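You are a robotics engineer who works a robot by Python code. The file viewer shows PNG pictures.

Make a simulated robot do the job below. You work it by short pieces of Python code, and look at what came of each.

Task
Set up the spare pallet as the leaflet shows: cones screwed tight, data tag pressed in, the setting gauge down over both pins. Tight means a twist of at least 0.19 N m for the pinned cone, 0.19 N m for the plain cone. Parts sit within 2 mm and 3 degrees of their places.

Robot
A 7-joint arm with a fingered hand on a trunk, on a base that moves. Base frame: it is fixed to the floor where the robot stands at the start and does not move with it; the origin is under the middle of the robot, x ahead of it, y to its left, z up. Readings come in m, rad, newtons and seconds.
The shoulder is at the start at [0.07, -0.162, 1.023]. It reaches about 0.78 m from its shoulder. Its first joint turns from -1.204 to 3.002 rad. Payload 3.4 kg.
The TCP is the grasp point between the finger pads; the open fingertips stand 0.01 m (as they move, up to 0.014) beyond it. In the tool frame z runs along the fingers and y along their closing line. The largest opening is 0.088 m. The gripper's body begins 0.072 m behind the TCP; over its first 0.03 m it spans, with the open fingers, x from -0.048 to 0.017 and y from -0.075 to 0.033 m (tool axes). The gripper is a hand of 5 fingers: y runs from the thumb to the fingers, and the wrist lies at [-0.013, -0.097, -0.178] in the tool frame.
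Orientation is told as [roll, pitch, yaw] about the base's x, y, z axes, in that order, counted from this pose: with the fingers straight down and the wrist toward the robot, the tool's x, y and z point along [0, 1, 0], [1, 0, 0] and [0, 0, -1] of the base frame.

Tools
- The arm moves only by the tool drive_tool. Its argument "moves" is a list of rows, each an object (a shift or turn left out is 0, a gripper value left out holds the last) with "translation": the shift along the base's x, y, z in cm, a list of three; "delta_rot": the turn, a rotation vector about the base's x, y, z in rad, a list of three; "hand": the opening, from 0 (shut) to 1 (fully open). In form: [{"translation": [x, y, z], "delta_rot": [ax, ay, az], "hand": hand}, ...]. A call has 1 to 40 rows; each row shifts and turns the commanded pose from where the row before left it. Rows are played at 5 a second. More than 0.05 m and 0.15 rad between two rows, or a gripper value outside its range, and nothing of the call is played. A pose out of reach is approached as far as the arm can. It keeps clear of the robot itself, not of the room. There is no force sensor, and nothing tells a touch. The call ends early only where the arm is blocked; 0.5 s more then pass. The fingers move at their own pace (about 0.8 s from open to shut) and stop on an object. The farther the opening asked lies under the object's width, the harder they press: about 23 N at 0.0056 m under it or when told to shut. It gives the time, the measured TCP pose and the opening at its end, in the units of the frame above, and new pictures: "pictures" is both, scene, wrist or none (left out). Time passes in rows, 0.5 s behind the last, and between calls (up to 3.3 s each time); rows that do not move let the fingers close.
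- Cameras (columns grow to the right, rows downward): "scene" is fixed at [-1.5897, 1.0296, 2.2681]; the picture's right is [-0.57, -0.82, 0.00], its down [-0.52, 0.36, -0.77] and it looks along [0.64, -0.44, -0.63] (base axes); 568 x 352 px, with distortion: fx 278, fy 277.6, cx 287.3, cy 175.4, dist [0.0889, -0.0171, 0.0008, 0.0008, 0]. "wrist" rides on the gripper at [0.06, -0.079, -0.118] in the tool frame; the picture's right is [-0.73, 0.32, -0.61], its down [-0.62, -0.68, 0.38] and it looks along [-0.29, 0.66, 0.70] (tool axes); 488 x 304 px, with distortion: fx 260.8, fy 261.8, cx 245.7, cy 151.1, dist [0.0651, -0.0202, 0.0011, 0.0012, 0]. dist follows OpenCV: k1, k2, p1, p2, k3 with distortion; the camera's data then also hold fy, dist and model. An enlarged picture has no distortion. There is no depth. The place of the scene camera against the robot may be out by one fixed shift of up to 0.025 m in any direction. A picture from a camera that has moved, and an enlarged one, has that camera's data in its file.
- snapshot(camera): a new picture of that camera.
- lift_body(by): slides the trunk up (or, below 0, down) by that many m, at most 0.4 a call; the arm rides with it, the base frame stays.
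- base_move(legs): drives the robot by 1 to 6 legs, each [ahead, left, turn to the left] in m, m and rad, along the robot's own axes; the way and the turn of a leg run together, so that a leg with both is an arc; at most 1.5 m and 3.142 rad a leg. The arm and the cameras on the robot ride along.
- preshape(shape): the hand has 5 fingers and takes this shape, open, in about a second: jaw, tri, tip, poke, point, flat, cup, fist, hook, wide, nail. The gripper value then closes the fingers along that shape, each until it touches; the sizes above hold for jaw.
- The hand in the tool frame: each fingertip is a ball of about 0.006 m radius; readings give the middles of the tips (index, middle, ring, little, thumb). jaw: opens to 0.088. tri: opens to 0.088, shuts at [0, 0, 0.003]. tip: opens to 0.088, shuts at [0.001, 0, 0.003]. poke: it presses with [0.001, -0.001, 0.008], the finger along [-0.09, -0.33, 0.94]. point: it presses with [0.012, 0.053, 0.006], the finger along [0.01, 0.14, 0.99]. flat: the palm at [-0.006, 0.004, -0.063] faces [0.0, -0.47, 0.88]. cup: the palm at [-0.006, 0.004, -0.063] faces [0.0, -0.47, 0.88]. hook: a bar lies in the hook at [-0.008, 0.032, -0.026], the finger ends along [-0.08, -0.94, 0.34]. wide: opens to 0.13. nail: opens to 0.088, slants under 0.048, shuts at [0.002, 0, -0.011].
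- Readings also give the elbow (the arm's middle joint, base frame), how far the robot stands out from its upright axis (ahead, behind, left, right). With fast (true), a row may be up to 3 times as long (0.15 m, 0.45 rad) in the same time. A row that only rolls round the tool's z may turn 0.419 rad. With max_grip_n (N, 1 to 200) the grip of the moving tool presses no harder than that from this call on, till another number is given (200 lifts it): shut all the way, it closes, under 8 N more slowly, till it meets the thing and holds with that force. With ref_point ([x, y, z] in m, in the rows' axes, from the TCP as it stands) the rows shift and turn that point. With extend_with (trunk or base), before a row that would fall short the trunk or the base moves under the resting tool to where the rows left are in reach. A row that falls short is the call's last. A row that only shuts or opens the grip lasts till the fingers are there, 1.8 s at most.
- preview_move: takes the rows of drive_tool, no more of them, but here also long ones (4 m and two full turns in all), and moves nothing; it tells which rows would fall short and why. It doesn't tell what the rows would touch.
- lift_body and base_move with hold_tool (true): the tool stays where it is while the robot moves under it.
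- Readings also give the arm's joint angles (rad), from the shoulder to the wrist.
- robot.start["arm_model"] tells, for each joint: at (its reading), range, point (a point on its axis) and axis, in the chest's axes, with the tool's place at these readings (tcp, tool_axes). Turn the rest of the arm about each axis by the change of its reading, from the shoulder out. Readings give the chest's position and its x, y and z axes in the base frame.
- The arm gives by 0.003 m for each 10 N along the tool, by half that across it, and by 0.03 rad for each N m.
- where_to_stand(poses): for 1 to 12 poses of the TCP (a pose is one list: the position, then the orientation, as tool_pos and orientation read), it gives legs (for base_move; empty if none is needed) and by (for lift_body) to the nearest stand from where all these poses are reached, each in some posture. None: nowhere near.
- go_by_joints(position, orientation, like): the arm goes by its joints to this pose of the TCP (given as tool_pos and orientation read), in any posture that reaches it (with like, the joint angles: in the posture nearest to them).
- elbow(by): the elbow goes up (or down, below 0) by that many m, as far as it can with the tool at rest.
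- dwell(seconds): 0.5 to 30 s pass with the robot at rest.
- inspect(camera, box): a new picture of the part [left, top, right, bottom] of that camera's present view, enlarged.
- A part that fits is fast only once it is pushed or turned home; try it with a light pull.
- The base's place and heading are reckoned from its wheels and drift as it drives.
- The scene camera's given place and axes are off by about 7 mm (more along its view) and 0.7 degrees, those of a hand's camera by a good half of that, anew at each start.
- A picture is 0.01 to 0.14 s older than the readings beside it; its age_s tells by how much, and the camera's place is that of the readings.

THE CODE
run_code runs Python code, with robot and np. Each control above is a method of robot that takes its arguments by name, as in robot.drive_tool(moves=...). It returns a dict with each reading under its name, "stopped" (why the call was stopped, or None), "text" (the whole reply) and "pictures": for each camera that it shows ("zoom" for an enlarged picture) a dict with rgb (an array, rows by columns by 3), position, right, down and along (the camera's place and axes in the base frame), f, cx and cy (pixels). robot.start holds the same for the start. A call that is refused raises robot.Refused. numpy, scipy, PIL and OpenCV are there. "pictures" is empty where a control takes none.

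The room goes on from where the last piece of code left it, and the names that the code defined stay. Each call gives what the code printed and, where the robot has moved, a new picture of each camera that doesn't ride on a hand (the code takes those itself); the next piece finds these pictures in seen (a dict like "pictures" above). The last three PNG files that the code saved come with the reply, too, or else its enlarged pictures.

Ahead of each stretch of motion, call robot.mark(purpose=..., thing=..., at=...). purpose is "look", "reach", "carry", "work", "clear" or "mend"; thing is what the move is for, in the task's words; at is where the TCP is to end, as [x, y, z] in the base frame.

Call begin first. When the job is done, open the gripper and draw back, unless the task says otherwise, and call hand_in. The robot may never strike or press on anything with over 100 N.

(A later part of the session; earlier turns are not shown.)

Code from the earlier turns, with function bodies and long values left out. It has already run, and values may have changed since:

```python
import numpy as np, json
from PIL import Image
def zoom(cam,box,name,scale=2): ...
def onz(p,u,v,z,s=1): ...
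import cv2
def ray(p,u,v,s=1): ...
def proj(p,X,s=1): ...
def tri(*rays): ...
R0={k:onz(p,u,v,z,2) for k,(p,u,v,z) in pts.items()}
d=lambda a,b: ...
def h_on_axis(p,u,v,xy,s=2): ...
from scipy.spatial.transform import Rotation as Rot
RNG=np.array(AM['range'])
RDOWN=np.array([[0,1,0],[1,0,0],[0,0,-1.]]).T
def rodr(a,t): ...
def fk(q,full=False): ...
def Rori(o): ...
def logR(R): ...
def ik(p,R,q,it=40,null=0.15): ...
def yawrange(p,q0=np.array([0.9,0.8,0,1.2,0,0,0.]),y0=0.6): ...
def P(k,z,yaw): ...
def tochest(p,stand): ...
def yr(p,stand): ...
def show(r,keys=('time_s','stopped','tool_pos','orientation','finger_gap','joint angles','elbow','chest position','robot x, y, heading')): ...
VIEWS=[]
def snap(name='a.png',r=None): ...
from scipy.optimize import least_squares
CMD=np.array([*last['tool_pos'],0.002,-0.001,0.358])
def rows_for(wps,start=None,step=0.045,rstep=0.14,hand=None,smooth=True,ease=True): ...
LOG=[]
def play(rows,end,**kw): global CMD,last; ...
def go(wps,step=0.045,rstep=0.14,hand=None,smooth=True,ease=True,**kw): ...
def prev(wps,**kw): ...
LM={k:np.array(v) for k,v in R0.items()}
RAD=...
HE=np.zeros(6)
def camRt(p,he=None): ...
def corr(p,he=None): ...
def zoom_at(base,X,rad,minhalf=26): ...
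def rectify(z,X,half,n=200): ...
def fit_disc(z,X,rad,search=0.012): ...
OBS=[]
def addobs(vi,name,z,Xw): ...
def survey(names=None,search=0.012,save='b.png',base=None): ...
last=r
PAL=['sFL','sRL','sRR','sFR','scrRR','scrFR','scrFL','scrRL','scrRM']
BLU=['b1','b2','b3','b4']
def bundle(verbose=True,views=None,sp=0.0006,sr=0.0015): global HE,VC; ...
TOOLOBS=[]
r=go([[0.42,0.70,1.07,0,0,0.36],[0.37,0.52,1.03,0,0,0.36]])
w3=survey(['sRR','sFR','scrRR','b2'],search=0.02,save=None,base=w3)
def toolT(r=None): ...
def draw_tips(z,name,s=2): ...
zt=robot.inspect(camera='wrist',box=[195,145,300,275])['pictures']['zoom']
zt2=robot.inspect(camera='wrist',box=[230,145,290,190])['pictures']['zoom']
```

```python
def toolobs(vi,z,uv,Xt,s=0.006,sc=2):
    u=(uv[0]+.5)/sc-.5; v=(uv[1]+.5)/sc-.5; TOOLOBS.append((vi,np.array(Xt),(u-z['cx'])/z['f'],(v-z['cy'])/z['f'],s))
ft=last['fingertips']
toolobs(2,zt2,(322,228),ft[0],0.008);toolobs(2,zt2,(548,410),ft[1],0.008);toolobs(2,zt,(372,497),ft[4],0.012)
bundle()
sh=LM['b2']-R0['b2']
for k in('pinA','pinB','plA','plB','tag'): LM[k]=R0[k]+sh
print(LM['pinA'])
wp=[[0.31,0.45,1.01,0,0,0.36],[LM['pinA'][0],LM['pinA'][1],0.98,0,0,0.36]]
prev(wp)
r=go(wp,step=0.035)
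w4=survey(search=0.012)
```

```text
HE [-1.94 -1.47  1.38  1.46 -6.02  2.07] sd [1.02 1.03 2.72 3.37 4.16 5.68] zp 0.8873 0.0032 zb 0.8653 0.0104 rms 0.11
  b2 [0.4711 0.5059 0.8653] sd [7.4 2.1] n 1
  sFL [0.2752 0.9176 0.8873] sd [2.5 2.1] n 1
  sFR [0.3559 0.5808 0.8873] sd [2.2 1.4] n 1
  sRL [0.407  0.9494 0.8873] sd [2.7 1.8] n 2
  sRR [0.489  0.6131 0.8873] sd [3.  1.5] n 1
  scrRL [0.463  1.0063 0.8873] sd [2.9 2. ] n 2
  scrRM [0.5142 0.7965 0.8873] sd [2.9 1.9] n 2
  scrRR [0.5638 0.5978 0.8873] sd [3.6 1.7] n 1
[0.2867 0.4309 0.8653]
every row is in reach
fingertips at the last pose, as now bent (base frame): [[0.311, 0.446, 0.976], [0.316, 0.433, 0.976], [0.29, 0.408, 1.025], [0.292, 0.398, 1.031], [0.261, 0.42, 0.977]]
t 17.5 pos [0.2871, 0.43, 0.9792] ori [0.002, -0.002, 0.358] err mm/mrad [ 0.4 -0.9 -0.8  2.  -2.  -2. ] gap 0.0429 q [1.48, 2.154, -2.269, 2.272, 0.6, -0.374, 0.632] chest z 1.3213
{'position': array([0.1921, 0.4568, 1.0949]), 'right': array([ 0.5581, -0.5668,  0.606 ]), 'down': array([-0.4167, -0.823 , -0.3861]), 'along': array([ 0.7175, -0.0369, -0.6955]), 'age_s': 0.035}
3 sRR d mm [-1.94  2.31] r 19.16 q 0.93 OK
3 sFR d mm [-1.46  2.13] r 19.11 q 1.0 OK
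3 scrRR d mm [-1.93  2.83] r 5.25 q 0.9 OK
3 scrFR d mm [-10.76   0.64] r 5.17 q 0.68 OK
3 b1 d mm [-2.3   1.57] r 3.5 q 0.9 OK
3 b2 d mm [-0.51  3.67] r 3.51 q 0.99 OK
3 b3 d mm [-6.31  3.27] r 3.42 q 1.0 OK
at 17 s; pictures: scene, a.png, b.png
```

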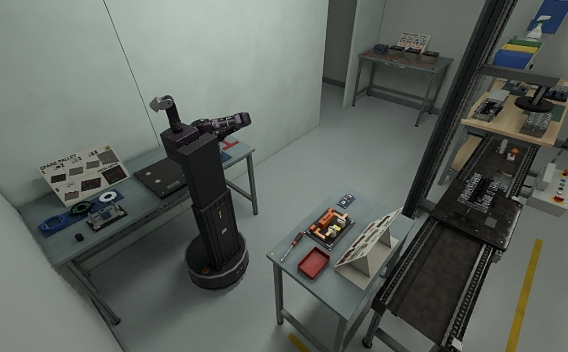

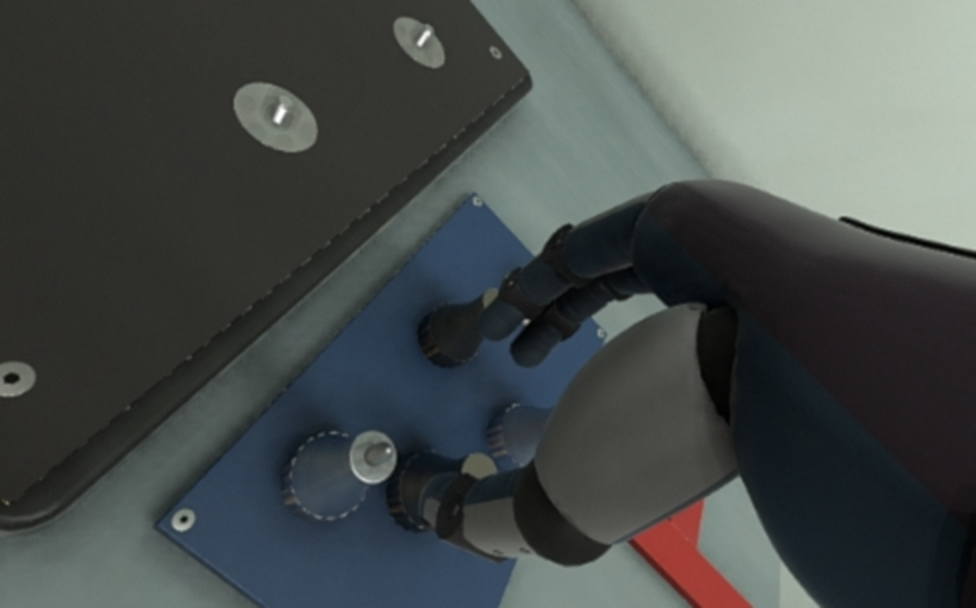

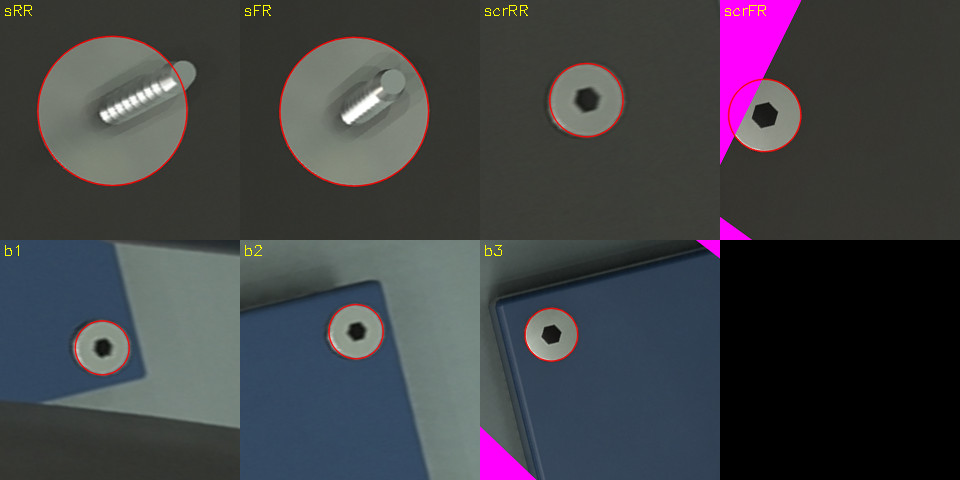

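```python
bundle(2)
zc1=zoom('wrist',[132,200,212,270],'a.png')
zc2=zoom('wrist',[195,135,265,195],'b.png')
zc3=zoom('wrist',[115,35,165,80],'c.png')
```

```text
HE [-1.91 -1.71  1.41 -0.07 -5.37  8.16] sd [0.98 1.   2.72 2.98 3.48 5.28] zp 0.8882 0.0026 zb 0.8684 0.0027 rms 0.16
  b1 [0.4977 0.3821 0.8684] sd [3.  1.6] n 1
  b2 [0.4681 0.5074 0.8684] sd [2.6 1.3] n 2
  b3 [0.2349 0.4523 0.8684] sd [2.  1.4] n 1
  sFL [0.2752 0.919  0.8882] sd [2.3 2. ] n 1
  sFR [0.3555 0.582  0.8881] sd [2.2 1.3] n 2
  sRL [0.4072 0.95   0.8882] sd [2.5 1.8] n 2
  sRR [0.4883 0.6136 0.8882] sd [2.8 1.5] n 2
  scrFR [0.2186 0.5164 0.8882] sd [2.  1.3] n 1
  scrRL [0.4635 1.0066 0.8882] sd [2.7 1.9] n 2
  scrRM [0.5131 0.7968 0.8882] sd [2.6 1.9] n 2
  scrRR [0.5624 0.598  0.8884] sd [3.2 1.6] n 2
  view 0 [ 0.  -0.   0.1  0.5  0.  -0.3]
  view 1 [ 0.   0.  -0.1 -0.3  0.   0.3]
  view 2 [-0.5 -0.2 -0.   0.8 -1.2 -0.1]
  view 3 [ 0.5  0.2  0.  -1.1  1.   0.5]
a.png {'f': 1170.6, 'cx': 570.8, 'cy': -215.8} (308, 488, 3) 4.49 times; it has an f, cx and cy of its own
b.png {'f': 1346.5, 'cx': 324.9, 'cy': 82.9} (308, 488, 3) 5.16 times; it has an f, cx and cy of its own
c.png {'f': 1816.7, 'cx': 969.3, 'cy': 794.1} (308, 488, 3) 6.97 times; it has an f, cx and cy of its own
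at 17 s; pictures: a.png, b.png, c.png
```

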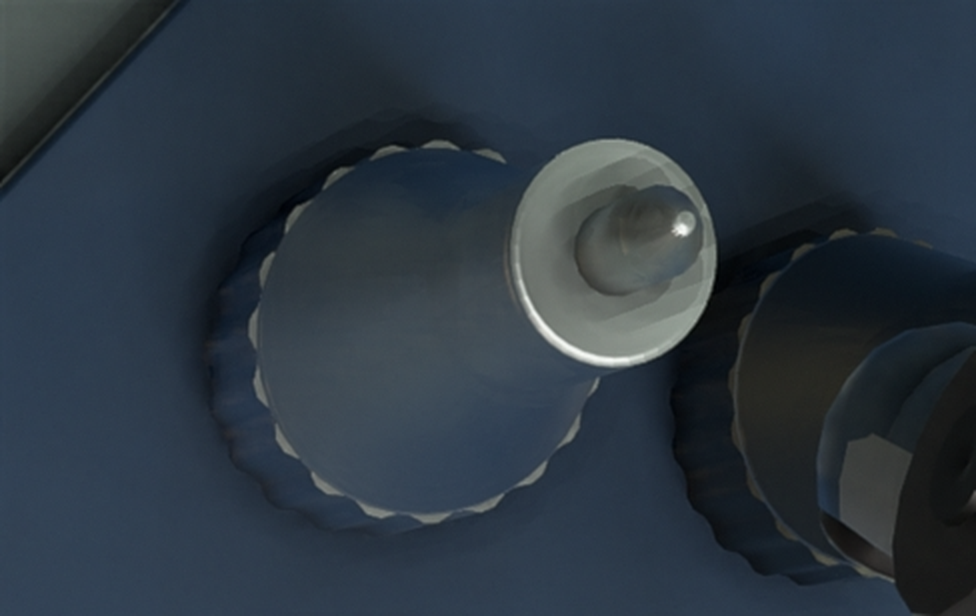

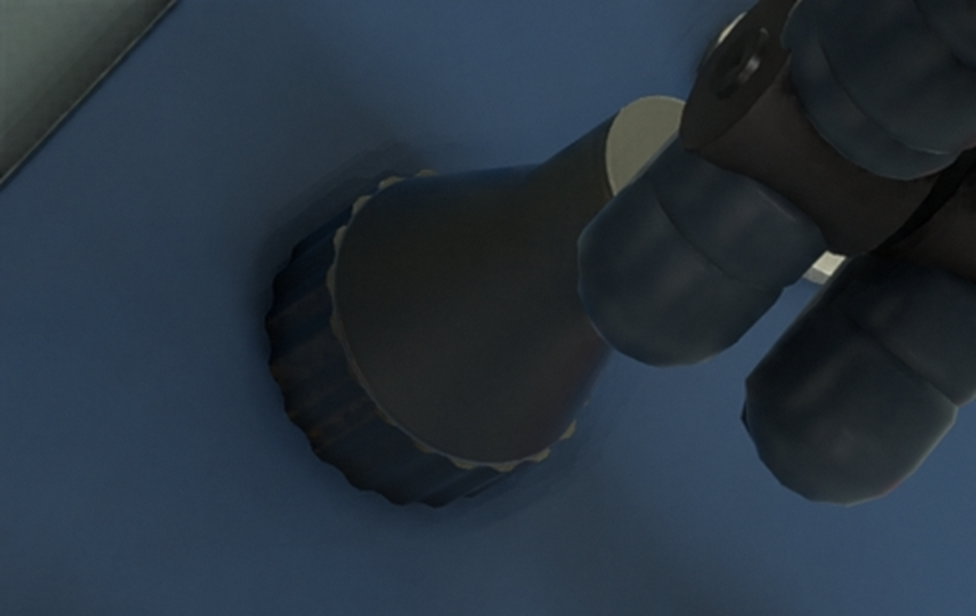

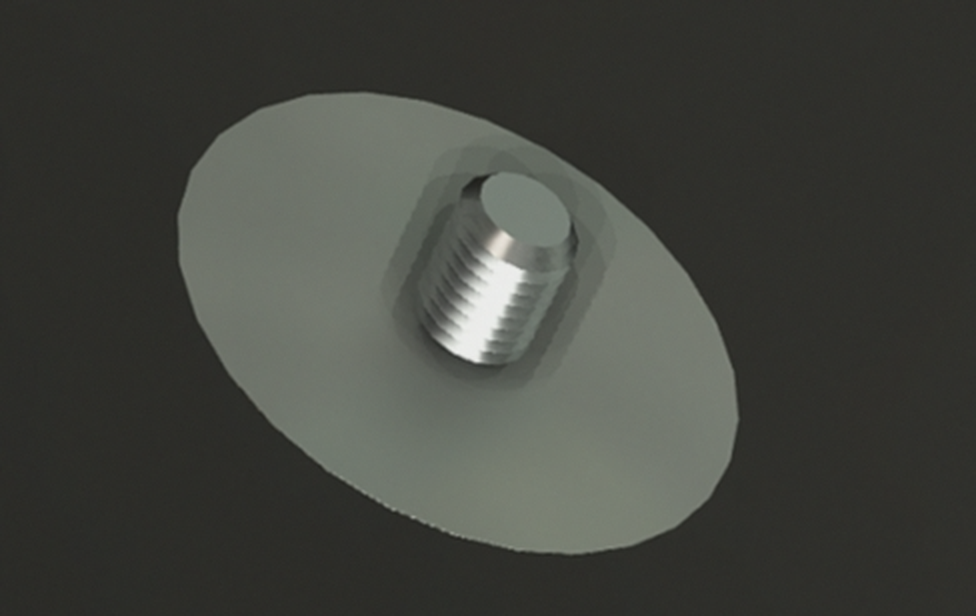

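```python
def fitstack(z,sets,z0,guess,s=2):
    c=corr(z); ks=list(sets)
    def res(x):
        o=[]
        for i,k in enumerate(ks):
            h=0 if i==0 else x[2+2*i]
            for u,v in sets[k]:
                X=onz(c,u,v,z0+h,s); o.append(np.hypot(X[0]-x[0],X[1]-x[1])-x[3+2*i])
        return np.array(o+[x[2]])*1000
    x0=np.r_[guess[:2],np.array([[0.01*i,0.01] for i in range(len(ks))]).ravel()]
    s_=least_squares(res,x0); print('xy',s_.x[:2],{k:(round(s_.x[2+2*i]*1000,2),round(s_.x[3+2*i]*1000,2)) for i,k in enumerate(ks)},'rms',np.sqrt(np.mean(s_.fun**2)).round(3)); return s_.x
x=fitstack(zc1,{'bot':[(247,240),(219,288),(207,345),(212,402),(233,457),(272,503),(325,530)],
 'kn':[(440,149),(385,160),(335,186),(290,235),(267,280),(258,330),(264,385),(284,432),(322,474),(375,503),(430,513),(485,501),(535,467),(575,415),(594,380)],
 'top':[(612,139),(560,157),(523,200),(511,250),(525,305),(565,350),(620,367),(675,345),(707,300),(717,250),(700,195),(660,153)],
 'pinb':[(576,250),(585,278),(615,295),(590,215)],
 'rib':[(440,140),(385,148),(333,172),(291,210),(262,262),(249,325),(255,385),(278,445),(319,489),(373,516),(430,524),(487,511),(541,478),(578,428)]},LM['b3'][2],LM['pinA'])
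LM['pinA']=np.r_[x[:2],LM['b3'][2]]
print(h_on_axis(corr(zc1),686,222,LM['pinA'])-LM['pinA'])
x=fitstack(zc2,{'bot':[(293,248),(273,280),(264,323),(269,368),(285,413),(316,457),(356,488),(398,504),(438,507)],
 'kn':[(420,176),(385,188),(357,213),(340,250),(336,295),(346,345),(375,395),(420,440),(465,460),(510,463),(548,446),(572,420)],
 'top':[(660,96),(630,103),(610,128),(606,160),(614,193),(682,100)]},LM['b3'][2],LM['plB'])
LM['plB']=np.r_[x[:2],LM['b3'][2]]
x=fitstack(zc3,{'disc':[(178,235),(218,135),(360,92),(488,120),(640,215),(738,420),(677,527),(570,555),(400,515),(270,420),(195,315)],'top':[(481,195),(505,173),(545,185),(570,222),(545,248),(503,230)],'base':[(422,320),(445,350),(490,366),(520,357)]},LM['sFR'][2],LM['sFR'])
```

```text
xy [0.2799 0.4325] {'bot': (np.float64(-0.0), np.float64(16.81)), 'kn': (np.float64(11.26), np.float64(15.83)), 'top': (np.float64(48.19), np.float64(8.8)), 'pinb': (np.float64(48.28), np.float64(3.52)), 'rib': (np.float64(11.09), np.float64(16.76))} rms 0.103
[-0.     -0.0001  0.0601]
xy [0.3746 0.4479] {'bot': (np.float64(0.0), np.float64(16.49)), 'kn': (np.float64(12.98), np.float64(15.8)), 'top': (np.float64(49.48), np.float64(8.72))} rms 0.071
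xy [0.3551 0.5826] {'disc': (np.float64(0.0), np.float64(19.17)), 'top': (np.float64(11.88), np.float64(2.99)), 'base': (np.float64(205.3), np.float64(203.87))} rms 0.082
at 17 s; pictures: none, as the robot has not moved
```

```python
rel=[]
for vv in VIEWS:
    R,t=camRt(vv['cam'],np.zeros(6)); Rt=Rori(vv['tool'][3:]); rel.append(np.r_[Rt.T@(t-vv['tool'][:3]),Rot.from_matrix(Rt.T@R).as_rotvec()])
print(np.array(rel)); m=np.mean(rel,0); MT=(m[:3]*4+np.array([0.06,-0.079,-0.118])*3)/7; MR=Rot.from_rotvec(m[3:]).as_matrix()
def fuse(p,tool):
    R,t=camRt(p,np.zeros(6)); Rt=Rori(tool[3:]); R2=Rt@MR
    Rf=R@Rot.from_rotvec(0.5*Rot.from_matrix(R.T@R2).as_rotvec()).as_matrix(); Rtf=Rf@MR.T
    tf=0.5*((t-R@MR.T@MT)+tool[:3])
    q=dict(p); q.update(position=tf+Rtf@MT,right=Rf[:,0],down=Rf[:,1],along=Rf[:,2],tcp=tf,Rt=Rtf); return q
for vv in VIEWS:
    vv['raw']=vv['cam']; vv['cam']=fuse(vv['cam'],vv['tool']); vv['tool']=np.r_[vv['cam']['tcp'],Rot.from_matrix(vv['cam']['Rt']@RDOWN.T).as_euler('xyz')]
    print((vv['tool']-vv['cmd'])*1000)
def wpic(box=None):
    p=robot.snapshot(camera='wrist')['pictures']['wrist'] if box is None else robot.inspect(camera='wrist',box=[int(b) for b in box])['pictures']['zoom']
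    return fuse(p,np.r_[last['tool_pos'],last['orientation']])
def save(p,name,gain=1.0):
    im=Image.fromarray(np.clip(p['rgb']*float(gain),0,255).astype(np.uint8)); im.resize((im.width*2,im.height*2),Image.LANCZOS).save(name); return p
def snap(name='a.png'):
    p=wpic()
    if name: save(p,name)
    return p
def toolpose(p): return np.r_[p['tcp'],Rot.from_matrix(p['Rt']@RDOWN.T).as_euler('xyz')]
def zoom_at(base,X,rad,minhalf=26):
    c=corr(base); uv=proj(c,X); dist=(np.array(X)-c['position'])@c['along']
    if dist<=0.02 or not(4<uv[0]<484 and 4<uv[1]<300): return None
    h=max(minhalf,rad/dist*261*1.3)
    return wpic([max(0,uv[0]-h),max(0,uv[1]-h),min(488,uv[0]+h),min(304,uv[1]+h)])
def survey(names=None,search=0.008,save='b.png',base=None,full='a.png',minq=0.6):
    base=base or snap(full); VIEWS.append({'cam':{k:v for k,v in base.items() if k!='rgb'},'tool':toolpose(base),'cmd':CMD.copy(),'rgb':base['rgb']}); vi=len(VIEWS)-1; ims=[]
    for k in names or RAD:
        z=zoom_at(base,LM[k],RAD[k]+search)
        if z is None: continue
        f=fit_disc(z,LM[k],RAD[k],search)
        if f is None: continue
        X,r_,qual,im=f; ok=qual>minq and abs(r_-RAD[k])<0.06*RAD[k]
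        if ok: addobs(vi,k,z,X); print(vi,k,'d mm',np.round((X-LM[k])[:2]*1000,2),'r',round(r_*1000,2),'q',round(qual,2))
        cv2.putText(im,k+('' if ok else ' X'),(3,15),0,0.5,(255,255,0)); ims.append(im)
    if ims and save:
        while len(ims)%4: ims.append(ims[0]*0)
        Image.fromarray(np.vstack([np.hstack(ims[i:i+4]) for i in range(0,len(ims),4)])).save(save)
    return base
for k in('sFL','sRL','sRR','sFR'): RAD[k]=0.0192
for k in('scrRR','scrFR','scrFL','scrRL','scrRM'): RAD[k]=0.00525
bundle(2)
zc1f=dict(zc1); zc1f.update({k:VIEWS[3]['cam'][k] for k in('position','right','down','along')})
x=fitstack(zc1f,{'bot':[(247,240),(219,288),(207,345),(212,402),(233,457),(272,503),(325,530)],
 'kn':[(440,149),(385,160),(335,186),(290,235),(267,280),(258,330),(264,385),(284,432),(322,474),(375,503),(430,513),(485,501),(535,467),(575,415),(594,380)],
 'top':[(612,139),(560,157),(523,200),(511,250),(525,305),(565,350),(620,367),(675,345),(707,300),(717,250),(700,195),(660,153)]},LM['b3'][2],LM['pinA'])
LM['pinA']=np.r_[x[:2],LM['b3'][2]]
off=VIEWS[3]['tool']-VIEWS[3]['cmd']
tg=np.r_[LM['pinA']+[0,0,0.045],0,0,0.36]-off*[1,1,1,0,0,0]
print(tg)
r=go([[tg[0],tg[1],0.95,0,0,0.36],tg],step=0.02,hand=0.45)
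w5=survey()
zg=save(wpic([170,140,300,270]),'c.png',1.4)
```

```text
[[ 0.0587 -0.078  -0.1166 -0.6868  0.7932  2.3742]
 [ 0.0597 -0.0781 -0.1173 -0.6872  0.7961  2.3726]
 [ 0.0582 -0.0794 -0.1181 -0.6858  0.7963  2.3737]
 [ 0.0586 -0.0794 -0.1157 -0.6842  0.7967  2.3728]]
[ 0.3976 -0.258  -0.4492 -0.3777  0.7758 -0.5059]
[ 2.23   -0.4042 -0.986   1.5736  0.6437 -1.9379]
[ 2.1426 -2.2147 -1.4566  2.2385 -1.2263 -2.144 ]
[ 0.2621 -1.2267 -1.6389  2.5653 -2.1939 -1.4132]
HE [-1.01 -1.21  1.21 -1.92 -5.08  6.6 ] sd [0.97 0.99 2.69 2.98 3.44 4.97] zp 0.8885 0.0026 zb 0.8689 0.0027 rms 0.14
  b1 [0.4981 0.3807 0.8689] sd [3.  1.6] n 1
  b2 [0.4682 0.5062 0.8689] sd [2.6 1.3] n 2
  b3 [0.2349 0.4511 0.8689] sd [2.  1.3] n 1
  sFL [0.2746 0.917  0.8885] sd [2.3 2. ] n 1
  sFR [0.3556 0.581  0.8885] sd [2.2 1.2] n 2
  sRL [0.4067 0.9481 0.8885] sd [2.4 1.8] n 2
  sRR [0.4882 0.6124 0.8885] sd [2.8 1.5] n 2
  scrFR [0.2187 0.5155 0.8885] sd [2.  1.3] n 1
  scrRL [0.4629 1.0047 0.8885] sd [2.6 1.9] n 2
  scrRM [0.5127 0.7948 0.8886] sd [2.6 1.9] n 2
  scrRR [0.5623 0.5968 0.8887] sd [3.2 1.6] n 2
  view 0 [-0.   0.   0.1  0.2 -0.1 -0.2]
  view 1 [ 0.1 -0.  -0.2 -0.   0.1  0.3]
  view 2 [-0.4 -0.2 -0.1  0.7 -0.7  0.1]
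  view 3 [ 0.3  0.3  0.2 -1.   0.5  0.2]
xy [0.2803 0.4313] {'bot': (np.float64(0.0), np.float64(16.86)), 'kn': (np.float64(11.35), np.float64(15.89)), 'top': (np.float64(48.38), np.float64(8.83))} rms 0.104
[0.28   0.4325 0.9155 0.     0.     0.36  ]
t 19.3 pos [0.2811, 0.4299, 0.9247] ori [-0.003, -0.036, 0.356] err mm/mrad [  1.1  -2.6   9.2  -3.  -36.   -4. ] gap 0.0388 q [1.401, 1.95, -2.475, 2.149, -0.447, -0.33, 1.698] chest z 1.3167
4 sFR d mm [0.24 0.22] r 19.13 q 0.94
4 scrFR d mm [-0.01 -0.19] r 5.19 q 1.0
4 b1 d mm [ 1.07 -0.02] r 3.54 q 0.71
4 b2 d mm [0.72 0.31] r 3.48 q 0.88
4 b3 d mm [ 0.12 -0.31] r 3.41 q 1.0
at 19 s; pictures: scene, a.png, b.png, c.png
```

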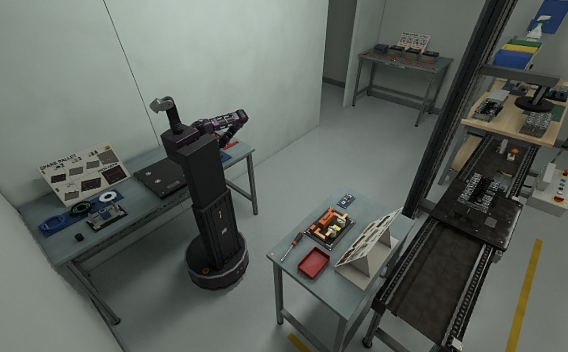

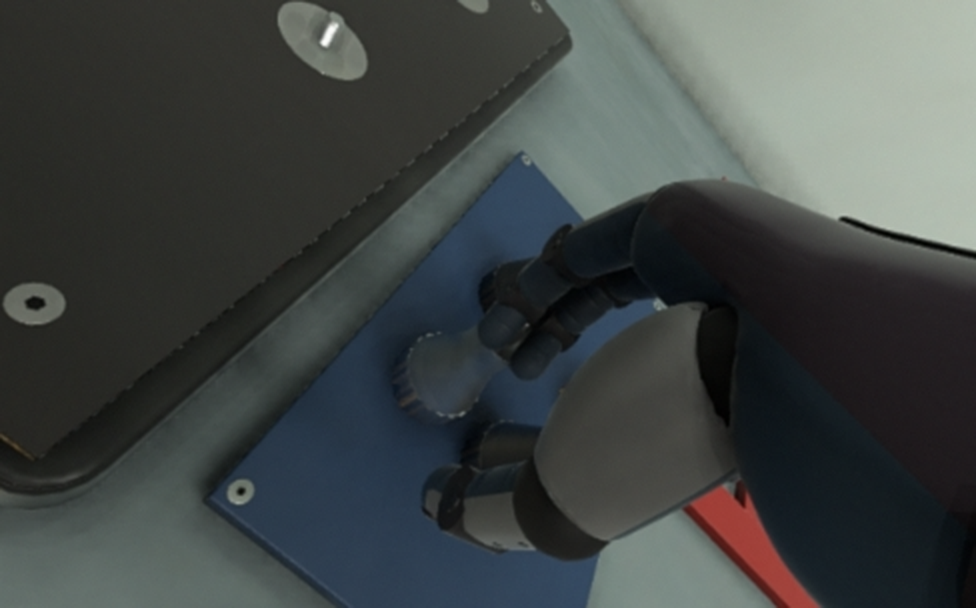

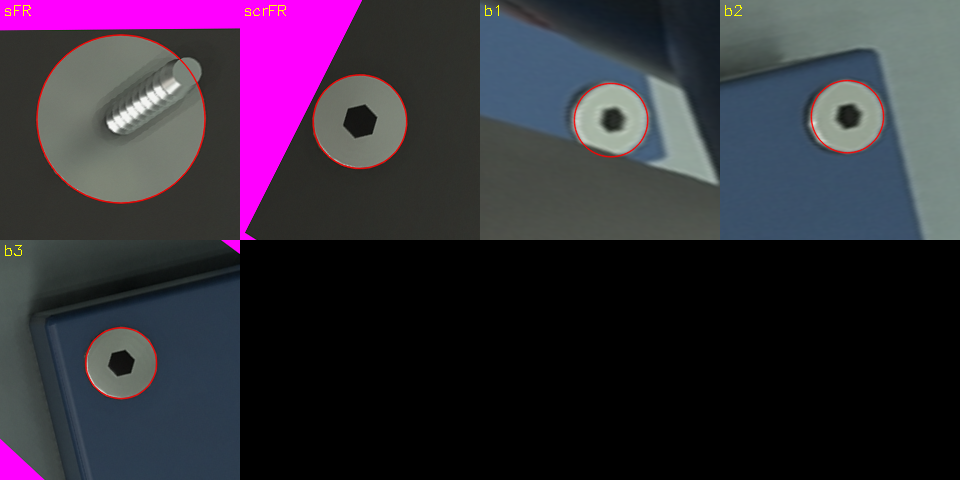

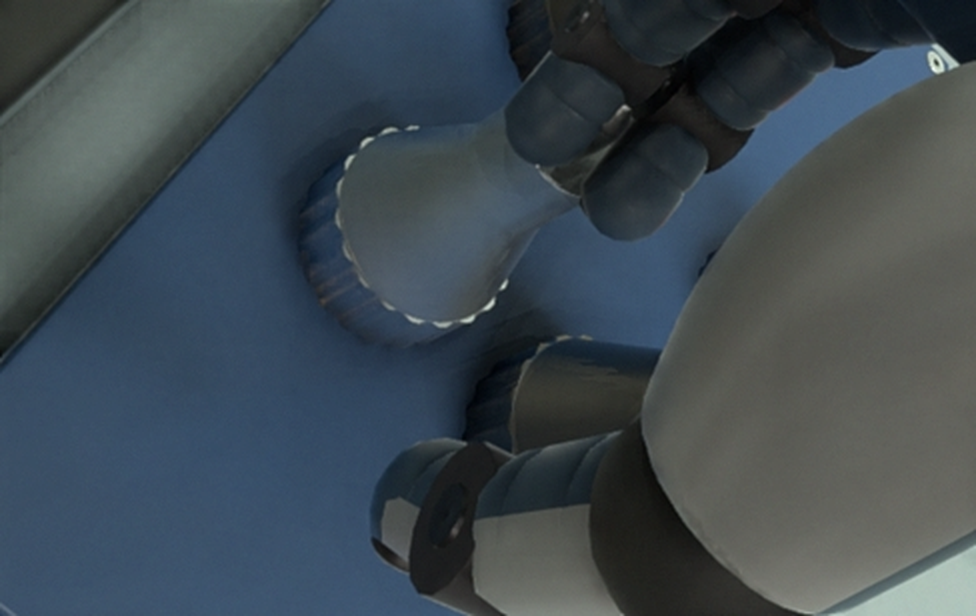

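```python
print(last['text'])
bundle(2)
def circ(im,c,C,r,col=(255,0,0),s=2,ax=None,n=48):
    e1,e2=(np.array([1.,0,0]),np.array([0,1.,0])) if ax is None else (ax[:,0],ax[:,1])
    P=np.array([proj(c,C+r*(np.cos(t)*e1+np.sin(t)*e2),s) for t in np.linspace(0,2*np.pi,n,endpoint=False)])
    for p in P: cv2.circle(im,(int(p[0]*16),int(p[1]*16)),16,col,-1,cv2.LINE_AA,4)
def big(z,gain=1.4): 
    im=Image.fromarray(np.clip(z['rgb']*float(gain),0,255).astype(np.uint8)); return np.array(im.resize((im.width*2,im.height*2),Image.LANCZOS))
CONE=[(0,.0168),(.0114,.0159),(.035,.0088),(.0485,.0088),(.0605,.0005)]
def drawcone(im,c,B,col=(255,0,0),ax=None):
    zz=np.array([0,0,1.]) if ax is None else ax[:,2]
    for h,r in CONE: circ(im,c,np.array(B)+zz*h,r,col,2,ax)
im=big(zg); drawcone(im,corr(zg),LM['pinA']); Image.fromarray(im).save('a.png')
zg2=save(wpic([190,145,285,215]),'b.png',1.6)
im=big(w5); drawcone(im,corr(w5),LM['pinA']);drawcone(im,corr(w5),LM['plB'],(0,255,0)); Image.fromarray(im).save('c.png')
```

```text
time_s: 19.3
tool_pos: [0.2811, 0.4299, 0.9247]
orientation: [-0.003, -0.036, 0.356]
finger_gap: 0.0388
shape: tri
fingertips: [[0.0077, 0.0242, 0.0024], [-0.0079, 0.0225, 0.0017], [-0.0206, -0.0059, -0.0457], [-0.031, -0.0073, -0.0524], [-0.0002, -0.0263, 0.0021]]
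joint angles: [1.401, 1.95, -2.475, 2.149, -0.447, -0.33, 1.698]
elbow: [0.0758, 0.2797, 1.3074]
joints allow a turn about the tool's z of: [1.222, -4.014]
trunk travel left (down, up): [-0.807, 0.133]
robot x, y, heading: [-0.0532, 0.7194, 0.355]
stands out: [0.267, 0.262, 0.261, 0.524]
chest position: [-0.0585, 0.7156, 1.3167]
chest axes: [[0.9363, 0.3513, 0.0034], [-0.3513, 0.9363, 0.0006], [-0.003, -0.0018, 1.0]]
HE [-0.95 -1.28  1.18 -2.34 -5.62  5.74] sd [0.95 0.99 2.68 2.83 3.16 4.15] zp 0.8887 0.0023 zb 0.8692 0.0024 rms 0.15
  b1 [0.498  0.3809 0.8692] sd [2.7 1.5] n 2
  b2 [0.4678 0.5063 0.8692] sd [2.4 1.2] n 3
  b3 [0.2348 0.4509 0.8691] sd [1.9 1.1] n 2
  sFL [0.2743 0.9168 0.8887] sd [2.2 1.8] n 1
  sFR [0.3554 0.5809 0.8886] sd [2.1 1.2] n 3
  sRL [0.4063 0.9479 0.8886] sd [2.3 1.7] n 2
  sRR [0.4877 0.6124 0.8886] sd [2.6 1.4] n 2
  scrFR [0.2185 0.5153 0.8887] sd [1.9 1.1] n 2
  scrRL [0.4624 1.0045 0.8886] sd [2.5 1.8] n 2
  scrRM [0.5123 0.7948 0.8887] sd [2.4 1.8] n 2
  scrRR [0.5617 0.5969 0.8888] sd [2.9 1.6] n 2
  view 0 [-0.  -0.   0.1  0.3 -0.  -0.2]
  view 1 [ 0.1 -0.  -0.2 -0.1  0.1  0.3]
  view 2 [-0.4 -0.2 -0.1  0.8 -0.9 -0.1]
  view 3 [ 0.5  0.3  0.1 -0.5  0.4 -0.4]
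  view 4 [-0.1 -0.1  0.1 -0.7  0.1  0.7]
at 19 s; pictures: a.png, b.png, c.png
```

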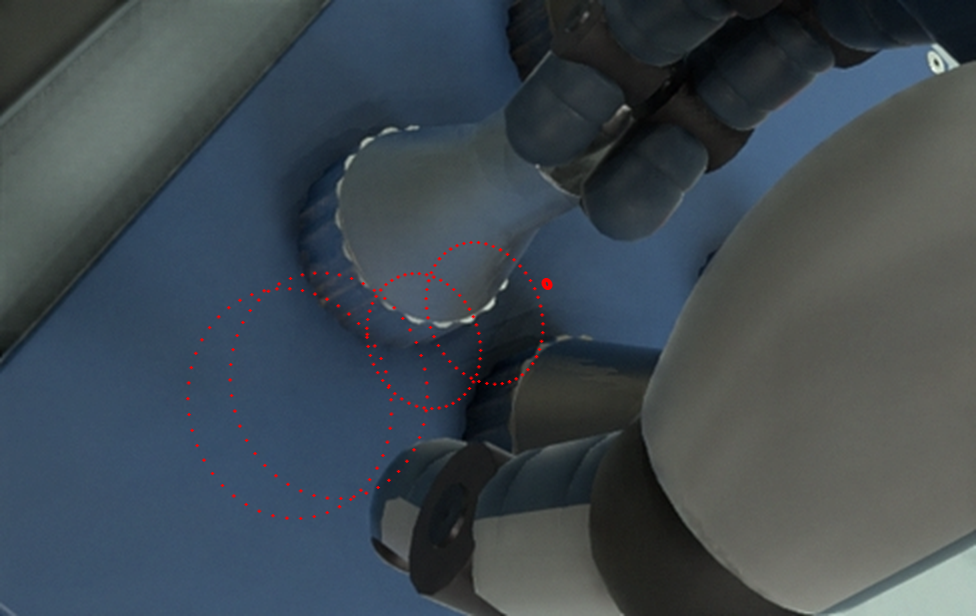

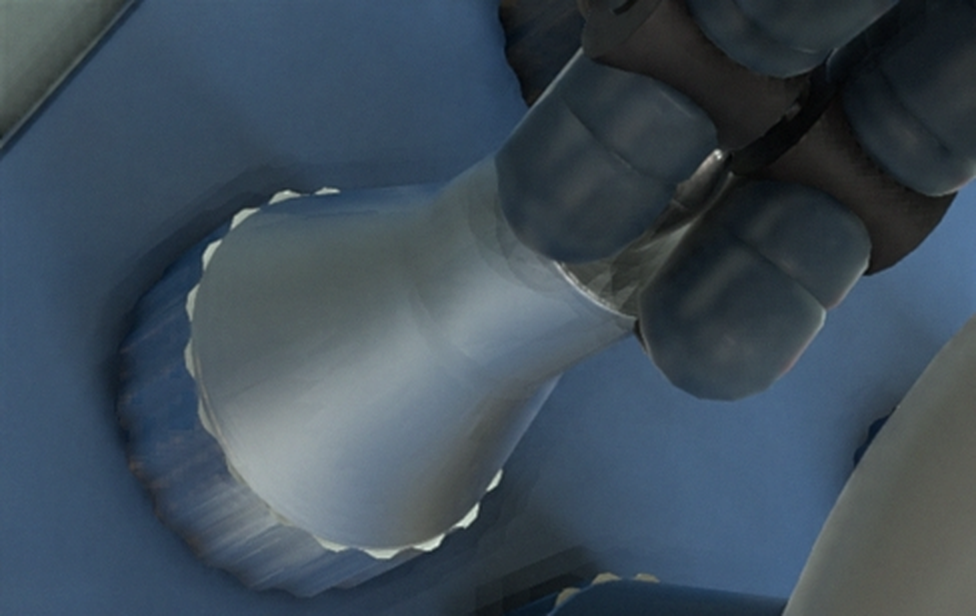

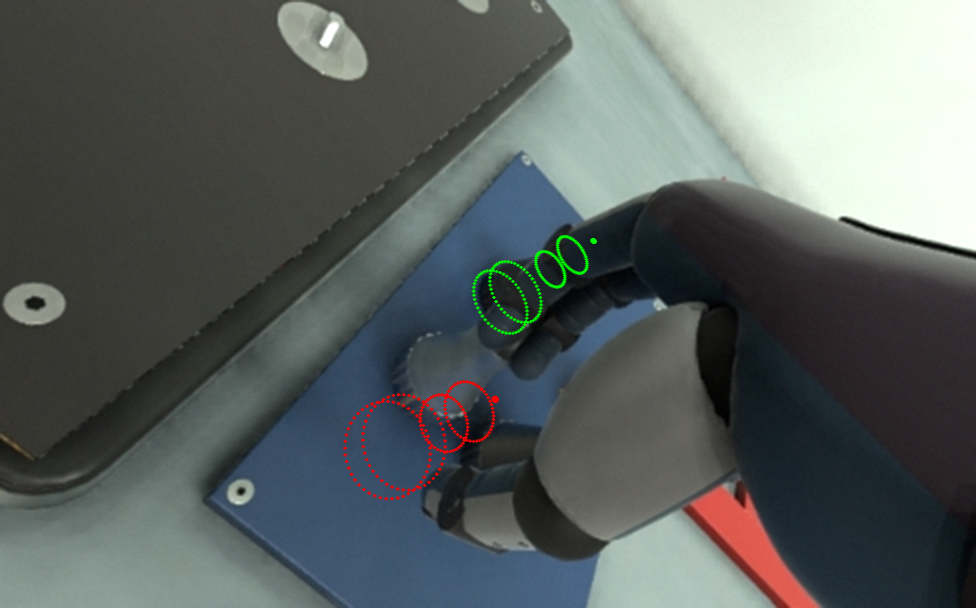

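```python
def chestT(r=None):
    r=r or last; return np.array(r['chest position']),np.array(r['chest axes']).T
qa=np.array(LOG[-2][1]['joint angles']);qb=np.array(LOG[-1][1]['joint angles'])
print([l[1]['elbow'] for l in LOG])
c0,Rc=chestT(LOG[-2][1])
for s in np.linspace(0,1,6):
    p,R=fk(qa+(qb-qa)*s); print(s,c0+Rc@p,Rot.from_matrix(Rc@R@RDOWN.T).as_euler('xyz'))
for l in LOG:
    c,Rc_=chestT(l[1]); p,R=fk(np.array(l[1]['joint angles'])); print((c+Rc_@p-l[1]['tool_pos'])*1000,(Rot.from_matrix(Rc_@R@RDOWN.T).as_euler('xyz')-l[1]['orientation'])*1000,l[1].get('joints allow a turn about the tool\'s z of'))
x=fitstack(zg2,{'bot':[(140,305),(118,362),(118,420),(131,473),(158,520),(200,561),(250,588),(303,597)],
 'kn':[(325,195),(283,199),(243,218),(213,255),(196,300),(194,355),(208,410),(238,467),(280,517),(335,545),(385,548),(430,535),(467,512),(493,478)]},LM['b3'][2],LM['pinA'])
B=np.r_[x[:2],LM['b3'][2]]; print(w5['Rt'].T@(B-w5['tcp']),w5['Rt'].T@(B+[0,0,0.0485]-w5['tcp']))
im=big(zg2,1.6); drawcone(im,corr(zg2),B); Image.fromarray(im).save('a.png')
```

```text
[[0.3341, 0.5643, 1.473], [0.1282, 0.2877, 1.301], [0.0178, 0.2822, 1.3173], [0.0758, 0.2797, 1.3074]]
0.0 [0.288  0.4297 0.9789] [ 0.0009 -0.0013  0.3604]
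0.2 [0.2894 0.4248 0.9674] [-0.0185  0.0003  0.338 ]
0.4 [0.2904 0.4224 0.9569] [-0.0297 -0.0056  0.3266]
0.6000000000000001 [0.2902 0.4225 0.9472] [-0.0314 -0.0153  0.3264]
0.8 [0.2883 0.4252 0.9379] [-0.0226 -0.0255  0.3367]
1.0 [0.2842 0.43   0.9288] [-0.0034 -0.0329  0.3567]
[-0.2472  1.8883 -0.1904] [0.1645 1.6169 1.2965] [1.92, -0.873]
[-0.2003  0.2712 -1.051 ] [-0.2615  2.6271  3.3775] [0.698, -0.349]
[ 0.8523 -0.2831 -0.2576] [-1.1331  0.6547  2.3625] [0.698, -0.349]
[0.6172 0.7151 0.7419] [-2.0319  0.4934  0.3885] [1.222, -4.014]
xy [-453.6477   58.0249] {'bot': (np.float64(0.0), np.float64(457582.45)), 'kn': (np.float64(169.14), np.float64(457467.54))} rms 2.042
[ 212.1816 -405.1156  -15.1288] [ 212.1814 -405.1139  -15.1772]
at 19 s; pictures: a.png
```

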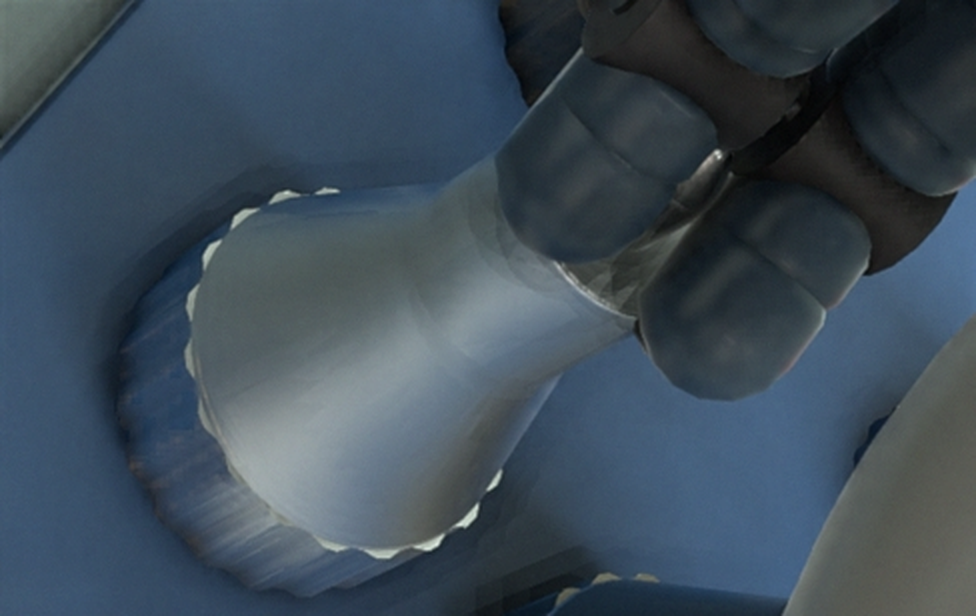

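```python
def fitstack(z,sets,z0,hs,s=2):
    c=corr(z); ks=list(sets)
    def res(x):
        o=[]
        for i,k in enumerate(ks):
            h=0 if i==0 else x[2+2*i]
            for u,v in sets[k]:
                X=onz(c,u,v,z0+h,s); o.append(np.hypot(X[0]-x[0],X[1]-x[1])-x[3+2*i])
        return np.array(o+[x[2]])*1000
    i=int(np.argmax([len(sets[k]) for k in ks])); g_=np.mean([onz(c,u,v,z0+hs[i][0],s) for u,v in sets[ks[i]]],0)
    s_=least_squares(res,np.r_[g_[:2],np.array(hs).ravel()],x_scale=0.001); print('xy',s_.x[:2],{k:(float(round(s_.x[2+2*i]*1000,2)),float(round(s_.x[3+2*i]*1000,2))) for i,k in enumerate(ks)},'rms',np.sqrt(np.mean(s_.fun**2)).round(3)); return s_.x
x=fitstack(zg2,{'bot':[(140,305),(118,362),(118,420),(131,473),(158,520),(200,561),(250,588),(303,597)],
 'kn':[(325,195),(283,199),(243,218),(213,255),(196,300),(194,355),(208,410),(238,467),(280,517),(335,545),(385,548),(430,535),(467,512),(493,478)]},LM['b3'][2],CONE[:2])
B=np.r_[x[:2],LM['b3'][2]]; print(w5['Rt'].T@(B-w5['tcp']),w5['Rt'].T@(B+[0,0,0.0485]-w5['tcp']))
im=big(zg2,1.6); drawcone(im,corr(zg2),B); Image.fromarray(im).save('a.png')
zq=save(wpic([235,148,285,190]),'b.png',2)
```

```text
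xy [0.3093 0.4398] {'bot': (-0.0, 16.19), 'kn': (13.04, 15.93)} rms 0.193
[-0.0003  0.0279  0.0567] [-0.0005  0.0296  0.0083]
at 19 s; pictures: a.png, b.png
```

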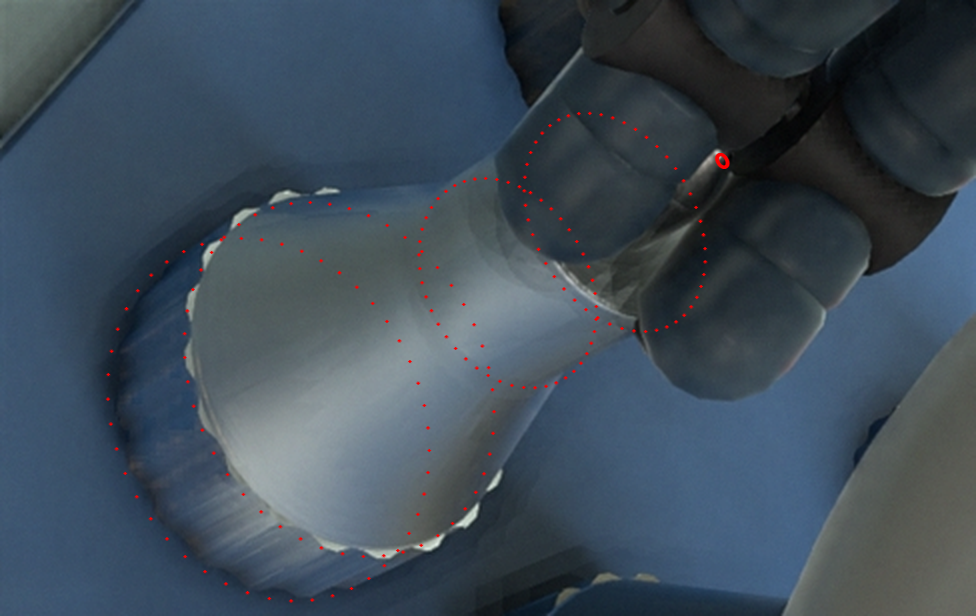

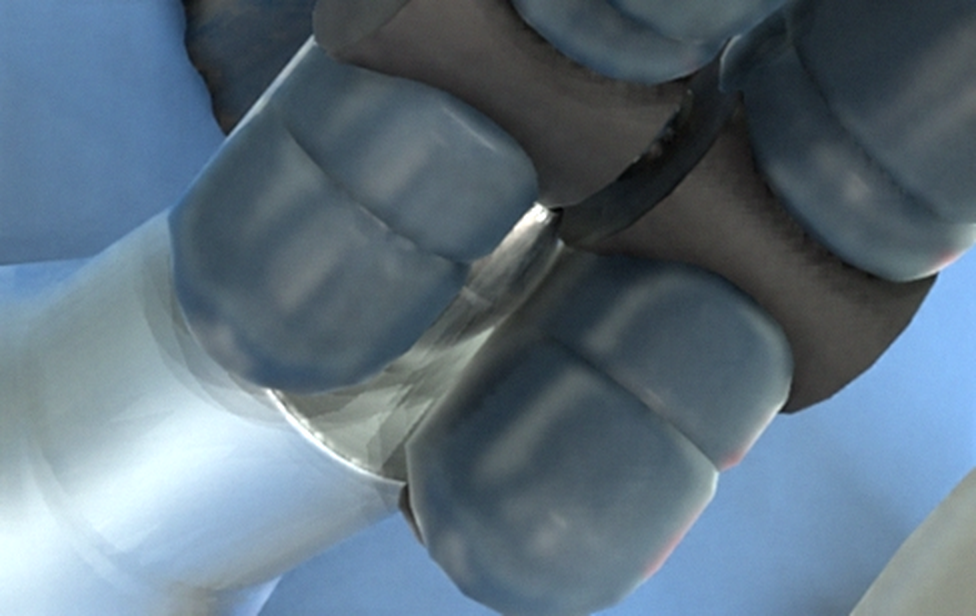

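```python
def toch(pose,r=None):
    c,Rc=chestT(r); return Rc.T@(np.array(pose[:3])-c),Rc.T@Rori(pose[3:])
def elbow_w(q,r=None):
    c,Rc=chestT(r); return c+Rc@fk(q,True)[2][3]
rr=LOG[-2][1]; q=qa.copy()
for z in np.linspace(0.98,0.915,6):
    q,e=ik(*toch([0.28,0.4325,z,0,0,0.36],rr),q,10,null=0); print(round(z,3),q,elbow_w(q,rr))
def selfmotion(q,pose,n=14,ds=0.15,r=None):
    p,R=toch(pose,r); q,_=ik(p,R,q,30,null=0); out=[q]
    for sg in(1,-1):
        qq=q.copy(); nv0=None
        for i in range(n):
            pp,RR,P,A=fk(qq,True); J=np.vstack([np.cross(A,pp-P).T,0.3*A.T]); nv=np.linalg.svd(J)[2][-1]
            nv=nv*(np.sign(nv@nv0) if nv0 is not None else sg*np.sign(nv[0])); nv0=nv
            q2=qq+nv*ds
            if (q2<RNG[:,0]).any() or (q2>RNG[:,1]).any():break
            qq,e=ik(p,R,q2,6,null=0); out=out+[qq] if sg>0 else [qq]+out
    return out
for q in selfmotion(qb,[0.3093,0.44,0.914,0,0,0.36],25,0.3,rr): print(np.round(q,2),elbow_w(q,rr))
```

```text
0.98 [ 1.4831  2.1796 -2.28    2.2977  0.5821 -0.3847  0.6305] [0.011  0.2833 1.3158]
0.967 [ 1.5435  2.1718 -2.3538  2.2666  0.5426 -0.3801  0.6399] [0.0125 0.2835 1.3046]
0.954 [ 1.6045  2.1662 -2.4269  2.2338  0.5064 -0.374   0.6473] [0.0139 0.284  1.2936]
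0.941 [ 1.666   2.1631 -2.4989  2.1992  0.4736 -0.3664  0.6525] [0.0153 0.285  1.2826]
0.928 [ 1.6009  2.0632 -2.5456  2.163   0.1192 -0.3188  1.0535] [0.0428 0.2804 1.2928]
0.915 [ 1.4402  1.9058 -2.545   2.1252 -0.4388 -0.3514  1.7058] [0.0886 0.2791 1.3083]
[-1.1   1.97 -0.48  2.09 -0.92 -0.85  2.73] [0.2698 0.3548 1.3473]
[-0.91  1.86 -0.56  2.09 -0.89 -0.73  2.6 ] [0.2411 0.3327 1.3466]
[-0.7   1.79 -0.7   2.09 -0.86 -0.65  2.5 ] [0.2197 0.3191 1.3435]
[-0.48  1.74 -0.87  2.09 -0.82 -0.6   2.42] [0.2047 0.3109 1.3403]
[-0.26  1.72 -1.05  2.09 -0.79 -0.56  2.36] [0.1939 0.3056 1.3374]
[-0.04  1.71 -1.24  2.09 -0.76 -0.54  2.3 ] [0.1853 0.3018 1.3348]
[ 0.18  1.7  -1.44  2.09 -0.73 -0.51  2.25] [0.1778 0.2987 1.3324]
[ 0.4   1.7  -1.64  2.09 -0.7  -0.49  2.2 ] [0.1707 0.296  1.3298]
[ 0.62  1.7  -1.83  2.09 -0.67 -0.47  2.15] [0.1635 0.2935 1.3271]
[ 0.83  1.71 -2.02  2.09 -0.63 -0.45  2.08] [0.1554 0.2909 1.3238]
[ 1.04  1.73 -2.2   2.09 -0.57 -0.43  2.  ] [0.1459 0.2883 1.3196]
[ 1.24  1.76 -2.36  2.09 -0.49 -0.4   1.88] [0.1342 0.2855 1.314 ]
[ 1.41  1.81 -2.49  2.09 -0.37 -0.37  1.73] [0.1203 0.283  1.3066]
at 19 s; pictures: none, as the robot has not moved
```

```python
def sim(wps,q=None,start=None,verbose=True,null=0.0,r=None,**kw):
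    q=np.array(last['joint angles'] if q is None else q,float); s0=np.array(CMD if start is None else start,float)
    rows=rows_for(wps,s0,**kw); p=s0[:3].copy(); R=Rori(s0[3:]); c,Rc=chestT(r); Q=[]; emax=0
    q,_=ik(Rc.T@(p-c),Rc.T@R,q,8,null=0); Q.append(q)
    for row in rows:
        for h in range(2):
            p=p+np.array(row['translation'])/200; R=Rot.from_rotvec(np.array(row['delta_rot'])/2).as_matrix()@R
            q,e=ik(Rc.T@(p-c),Rc.T@R,q,8,null=null); emax=max(emax,e)
        Q.append(q)
    Q=np.array(Q); mar=np.minimum(Q-RNG[:,0],RNG[:,1]-Q).min(0); st=np.abs(np.diff(Q,axis=0)).max(0)
    if verbose: print('rows',len(rows),'end',np.round(q,2),'margin',np.round(mar,2),'maxstep',np.round(st,2),'min|J6|',np.abs(Q[:,5]).min().round(2),'err',round(emax,4),'elbow',elbow_w(q,r))
    return Q
qs=np.array([2.932,0.04,-1.831,1.548,2.3,-1.413,1.353])
for nl in(0,0.02):
    Q=sim([[0.31,0.90,1.29,0,0,0.36],[0.37,0.82,1.15,0,0,0.36]],qs,[0.1959,0.9381,1.4753,0,0,0.358],null=nl,r=rr); print(LOG[0][1]['joint angles'])
    Q=sim([[0.42,0.70,1.07,0,0,0.36],[0.37,0.52,1.03,0,0,0.36]],LOG[0][1]['joint angles'],LOG[0][0],null=nl,r=rr); print(LOG[1][1]['joint angles'])
    Q=sim([[0.31,0.45,1.01,0,0,0.36],LOG[2][0]],LOG[1][1]['joint angles'],LOG[1][0],null=nl,r=rr); print(LOG[2][1]['joint angles'])
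print('recovery')
for yw in(0.36,0.0,-0.3,0.7):
    Q=sim([[0.278,0.432,0.955,0,0,0.36],[0.309,0.441,0.955,0,0,yw],[0.309,0.441,0.9155,0,0,yw]],smooth=False,step=0.008,r=rr)
```

```text
rows 10 end [ 2.43  0.22 -2.55  2.31  1.   -0.77  2.22] margin [0.02 0.42 0.02 0.2  0.54 0.02 0.78] maxstep [0.1  0.07 0.11 0.13 0.25 0.12 0.18] min|J6| 0.66 err 0.0 elbow [0.2886 0.6151 1.5369]
[2.204, 0.468, -2.264, 2.314, 1.047, -1.084, 1.983]
rows 9 end [ 2.02  1.91 -2.41  2.37  0.73 -0.88  0.76] margin [0.76 0.66 0.02 0.14 1.81 0.33 1.02] maxstep [0.05 0.28 0.09 0.02 0.13 0.05 0.34] min|J6| 0.88 err 0.0 elbow [0.1092 0.2862 1.2648]
[1.644, 1.813, -2.147, 2.365, 0.653, -0.763, 0.92]
rows 4 end [ 1.5   2.17 -2.28  2.28  0.63 -0.39  0.59] margin [1.32 0.4  0.29 0.13 2.14 0.64 2.08] maxstep [0.09 0.15 0.1  0.04 0.06 0.14 0.15] min|J6| 0.39 err 0.0 elbow [0.0145 0.2828 1.3126]
[1.48, 2.154, -2.269, 2.272, 0.6, -0.374, 0.632]
rows 10 end [ 2.42  0.24 -2.53  2.31  1.01 -0.79  2.21] margin [0.02 0.42 0.03 0.2  0.54 0.02 0.79] maxstep [0.1  0.06 0.1  0.13 0.23 0.11 0.15] min|J6| 0.73 err 0.0 elbow [0.2917 0.6117 1.5341]
[2.204, 0.468, -2.264, 2.314, 1.047, -1.084, 1.983]
rows 9 end [ 2.    1.9  -2.4   2.37  0.73 -0.87  0.77] margin [0.76 0.66 0.02 0.14 1.81 0.33 1.02] maxstep [0.06 0.28 0.09 0.02 0.13 0.04 0.33] min|J6| 0.87 err 0.0 elbow [0.1104 0.2859 1.2674]
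[1.644, 1.813, -2.147, 2.365, 0.653, -0.763, 0.92]
rows 4 end [ 1.5   2.17 -2.27  2.28  0.62 -0.39  0.6 ] margin [1.32 0.4  0.29 0.13 2.15 0.64 2.08] maxstep [0.09 0.15 0.1  0.04 0.06 0.14 0.14] min|J6| 0.39 err 0.0 elbow [0.0153 0.2826 1.3135]
[1.48, 2.154, -2.269, 2.272, 0.6, -0.374, 0.632]
recovery
rows 14 end [ 1.33  1.79 -2.42  2.1  -0.42 -0.39  1.79] margin [1.54 0.59 0.03 0.28 2.42 1.03 1.21] maxstep [0.06 0.03 0.07 0.03 0.06 0.01 0.05] min|J6| 0.33 err 0.0 elbow [0.1262 0.284  1.3109]
rows 14 end [ 1.32  1.72 -2.46  2.19 -0.3  -0.75  2.01] margin [1.54 0.59 0.03 0.21 2.42 0.66 0.99] maxstep [0.06 0.04 0.07 0.03 0.05 0.1  0.06] min|J6| 0.33 err 0.0 elbow [0.1459 0.2887 1.3057]
rows 15 end [ 1.35  1.62 -2.51  2.25 -0.16 -1.03  2.22] margin [1.54 0.59 0.03 0.15 2.42 0.38 0.78] maxstep [0.06 0.05 0.07 0.04 0.06 0.16 0.1 ] min|J6| 0.33 err 0.0 elbow [0.1725 0.2975 1.2976]
rows 14 end [ 1.38  1.81 -2.41  1.98 -0.37 -0.05  1.48] margin [1.54 0.59 0.03 0.28 2.42 1.06 1.29] maxstep [0.1  0.03 0.11 0.04 0.03 0.08 0.04] min|J6| 0.04 err 0.0 elbow [0.1211 0.2831 1.3096]
at 19 s; pictures: none, as the robot has not moved
```

```python
robot.mark(purpose='mend',thing='pinned cone',at=[0.309,0.44,0.914])
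r=go([[0.2785,0.432,0.932,0,0,0.36],[0.278,0.432,0.952,0,0,0.36]],step=0.005,smooth=False)
print(r['fingertips'])
w6=survey()
zg2=zoom_at(w6,B+[0,0,0.028],0.03)
im=big(zg2,1.6); drawcone(im,corr(zg2),B); Image.fromarray(im).save('c.png')
```

```text
t 21.3 pos [0.2787, 0.431, 0.9509] ori [-0.001, -0.001, 0.363] err mm/mrad [ 0.7 -1.  -1.1 -1.  -1.   3. ] gap 0.0401 q [1.168, 1.979, -2.231, 2.239, -0.293, -0.33, 1.595] chest z 1.3164
[[0.0083, 0.0261, 0.0028], [-0.0063, 0.0257, 0.0044], [-0.0206, -0.0059, -0.0457], [-0.031, -0.0073, -0.0524], [-0.0002, -0.0263, 0.0021]]
5 sRR d mm [-0.31  0.48] r 19.03 q 0.64
5 sFR d mm [0.01 0.57] r 19.06 q 1.0
5 scrRR d mm [-0.53  0.49] r 5.18 q 0.88
5 scrFR d mm [0.11 0.54] r 5.18 q 1.0
5 b1 d mm [-0.47  0.81] r 3.46 q 0.75
5 b2 d mm [-0.31  0.59] r 3.47 q 0.88
5 b3 d mm [0.1  0.51] r 3.4 q 1.0
at 21 s; pictures: scene, a.png, b.png, c.png
```

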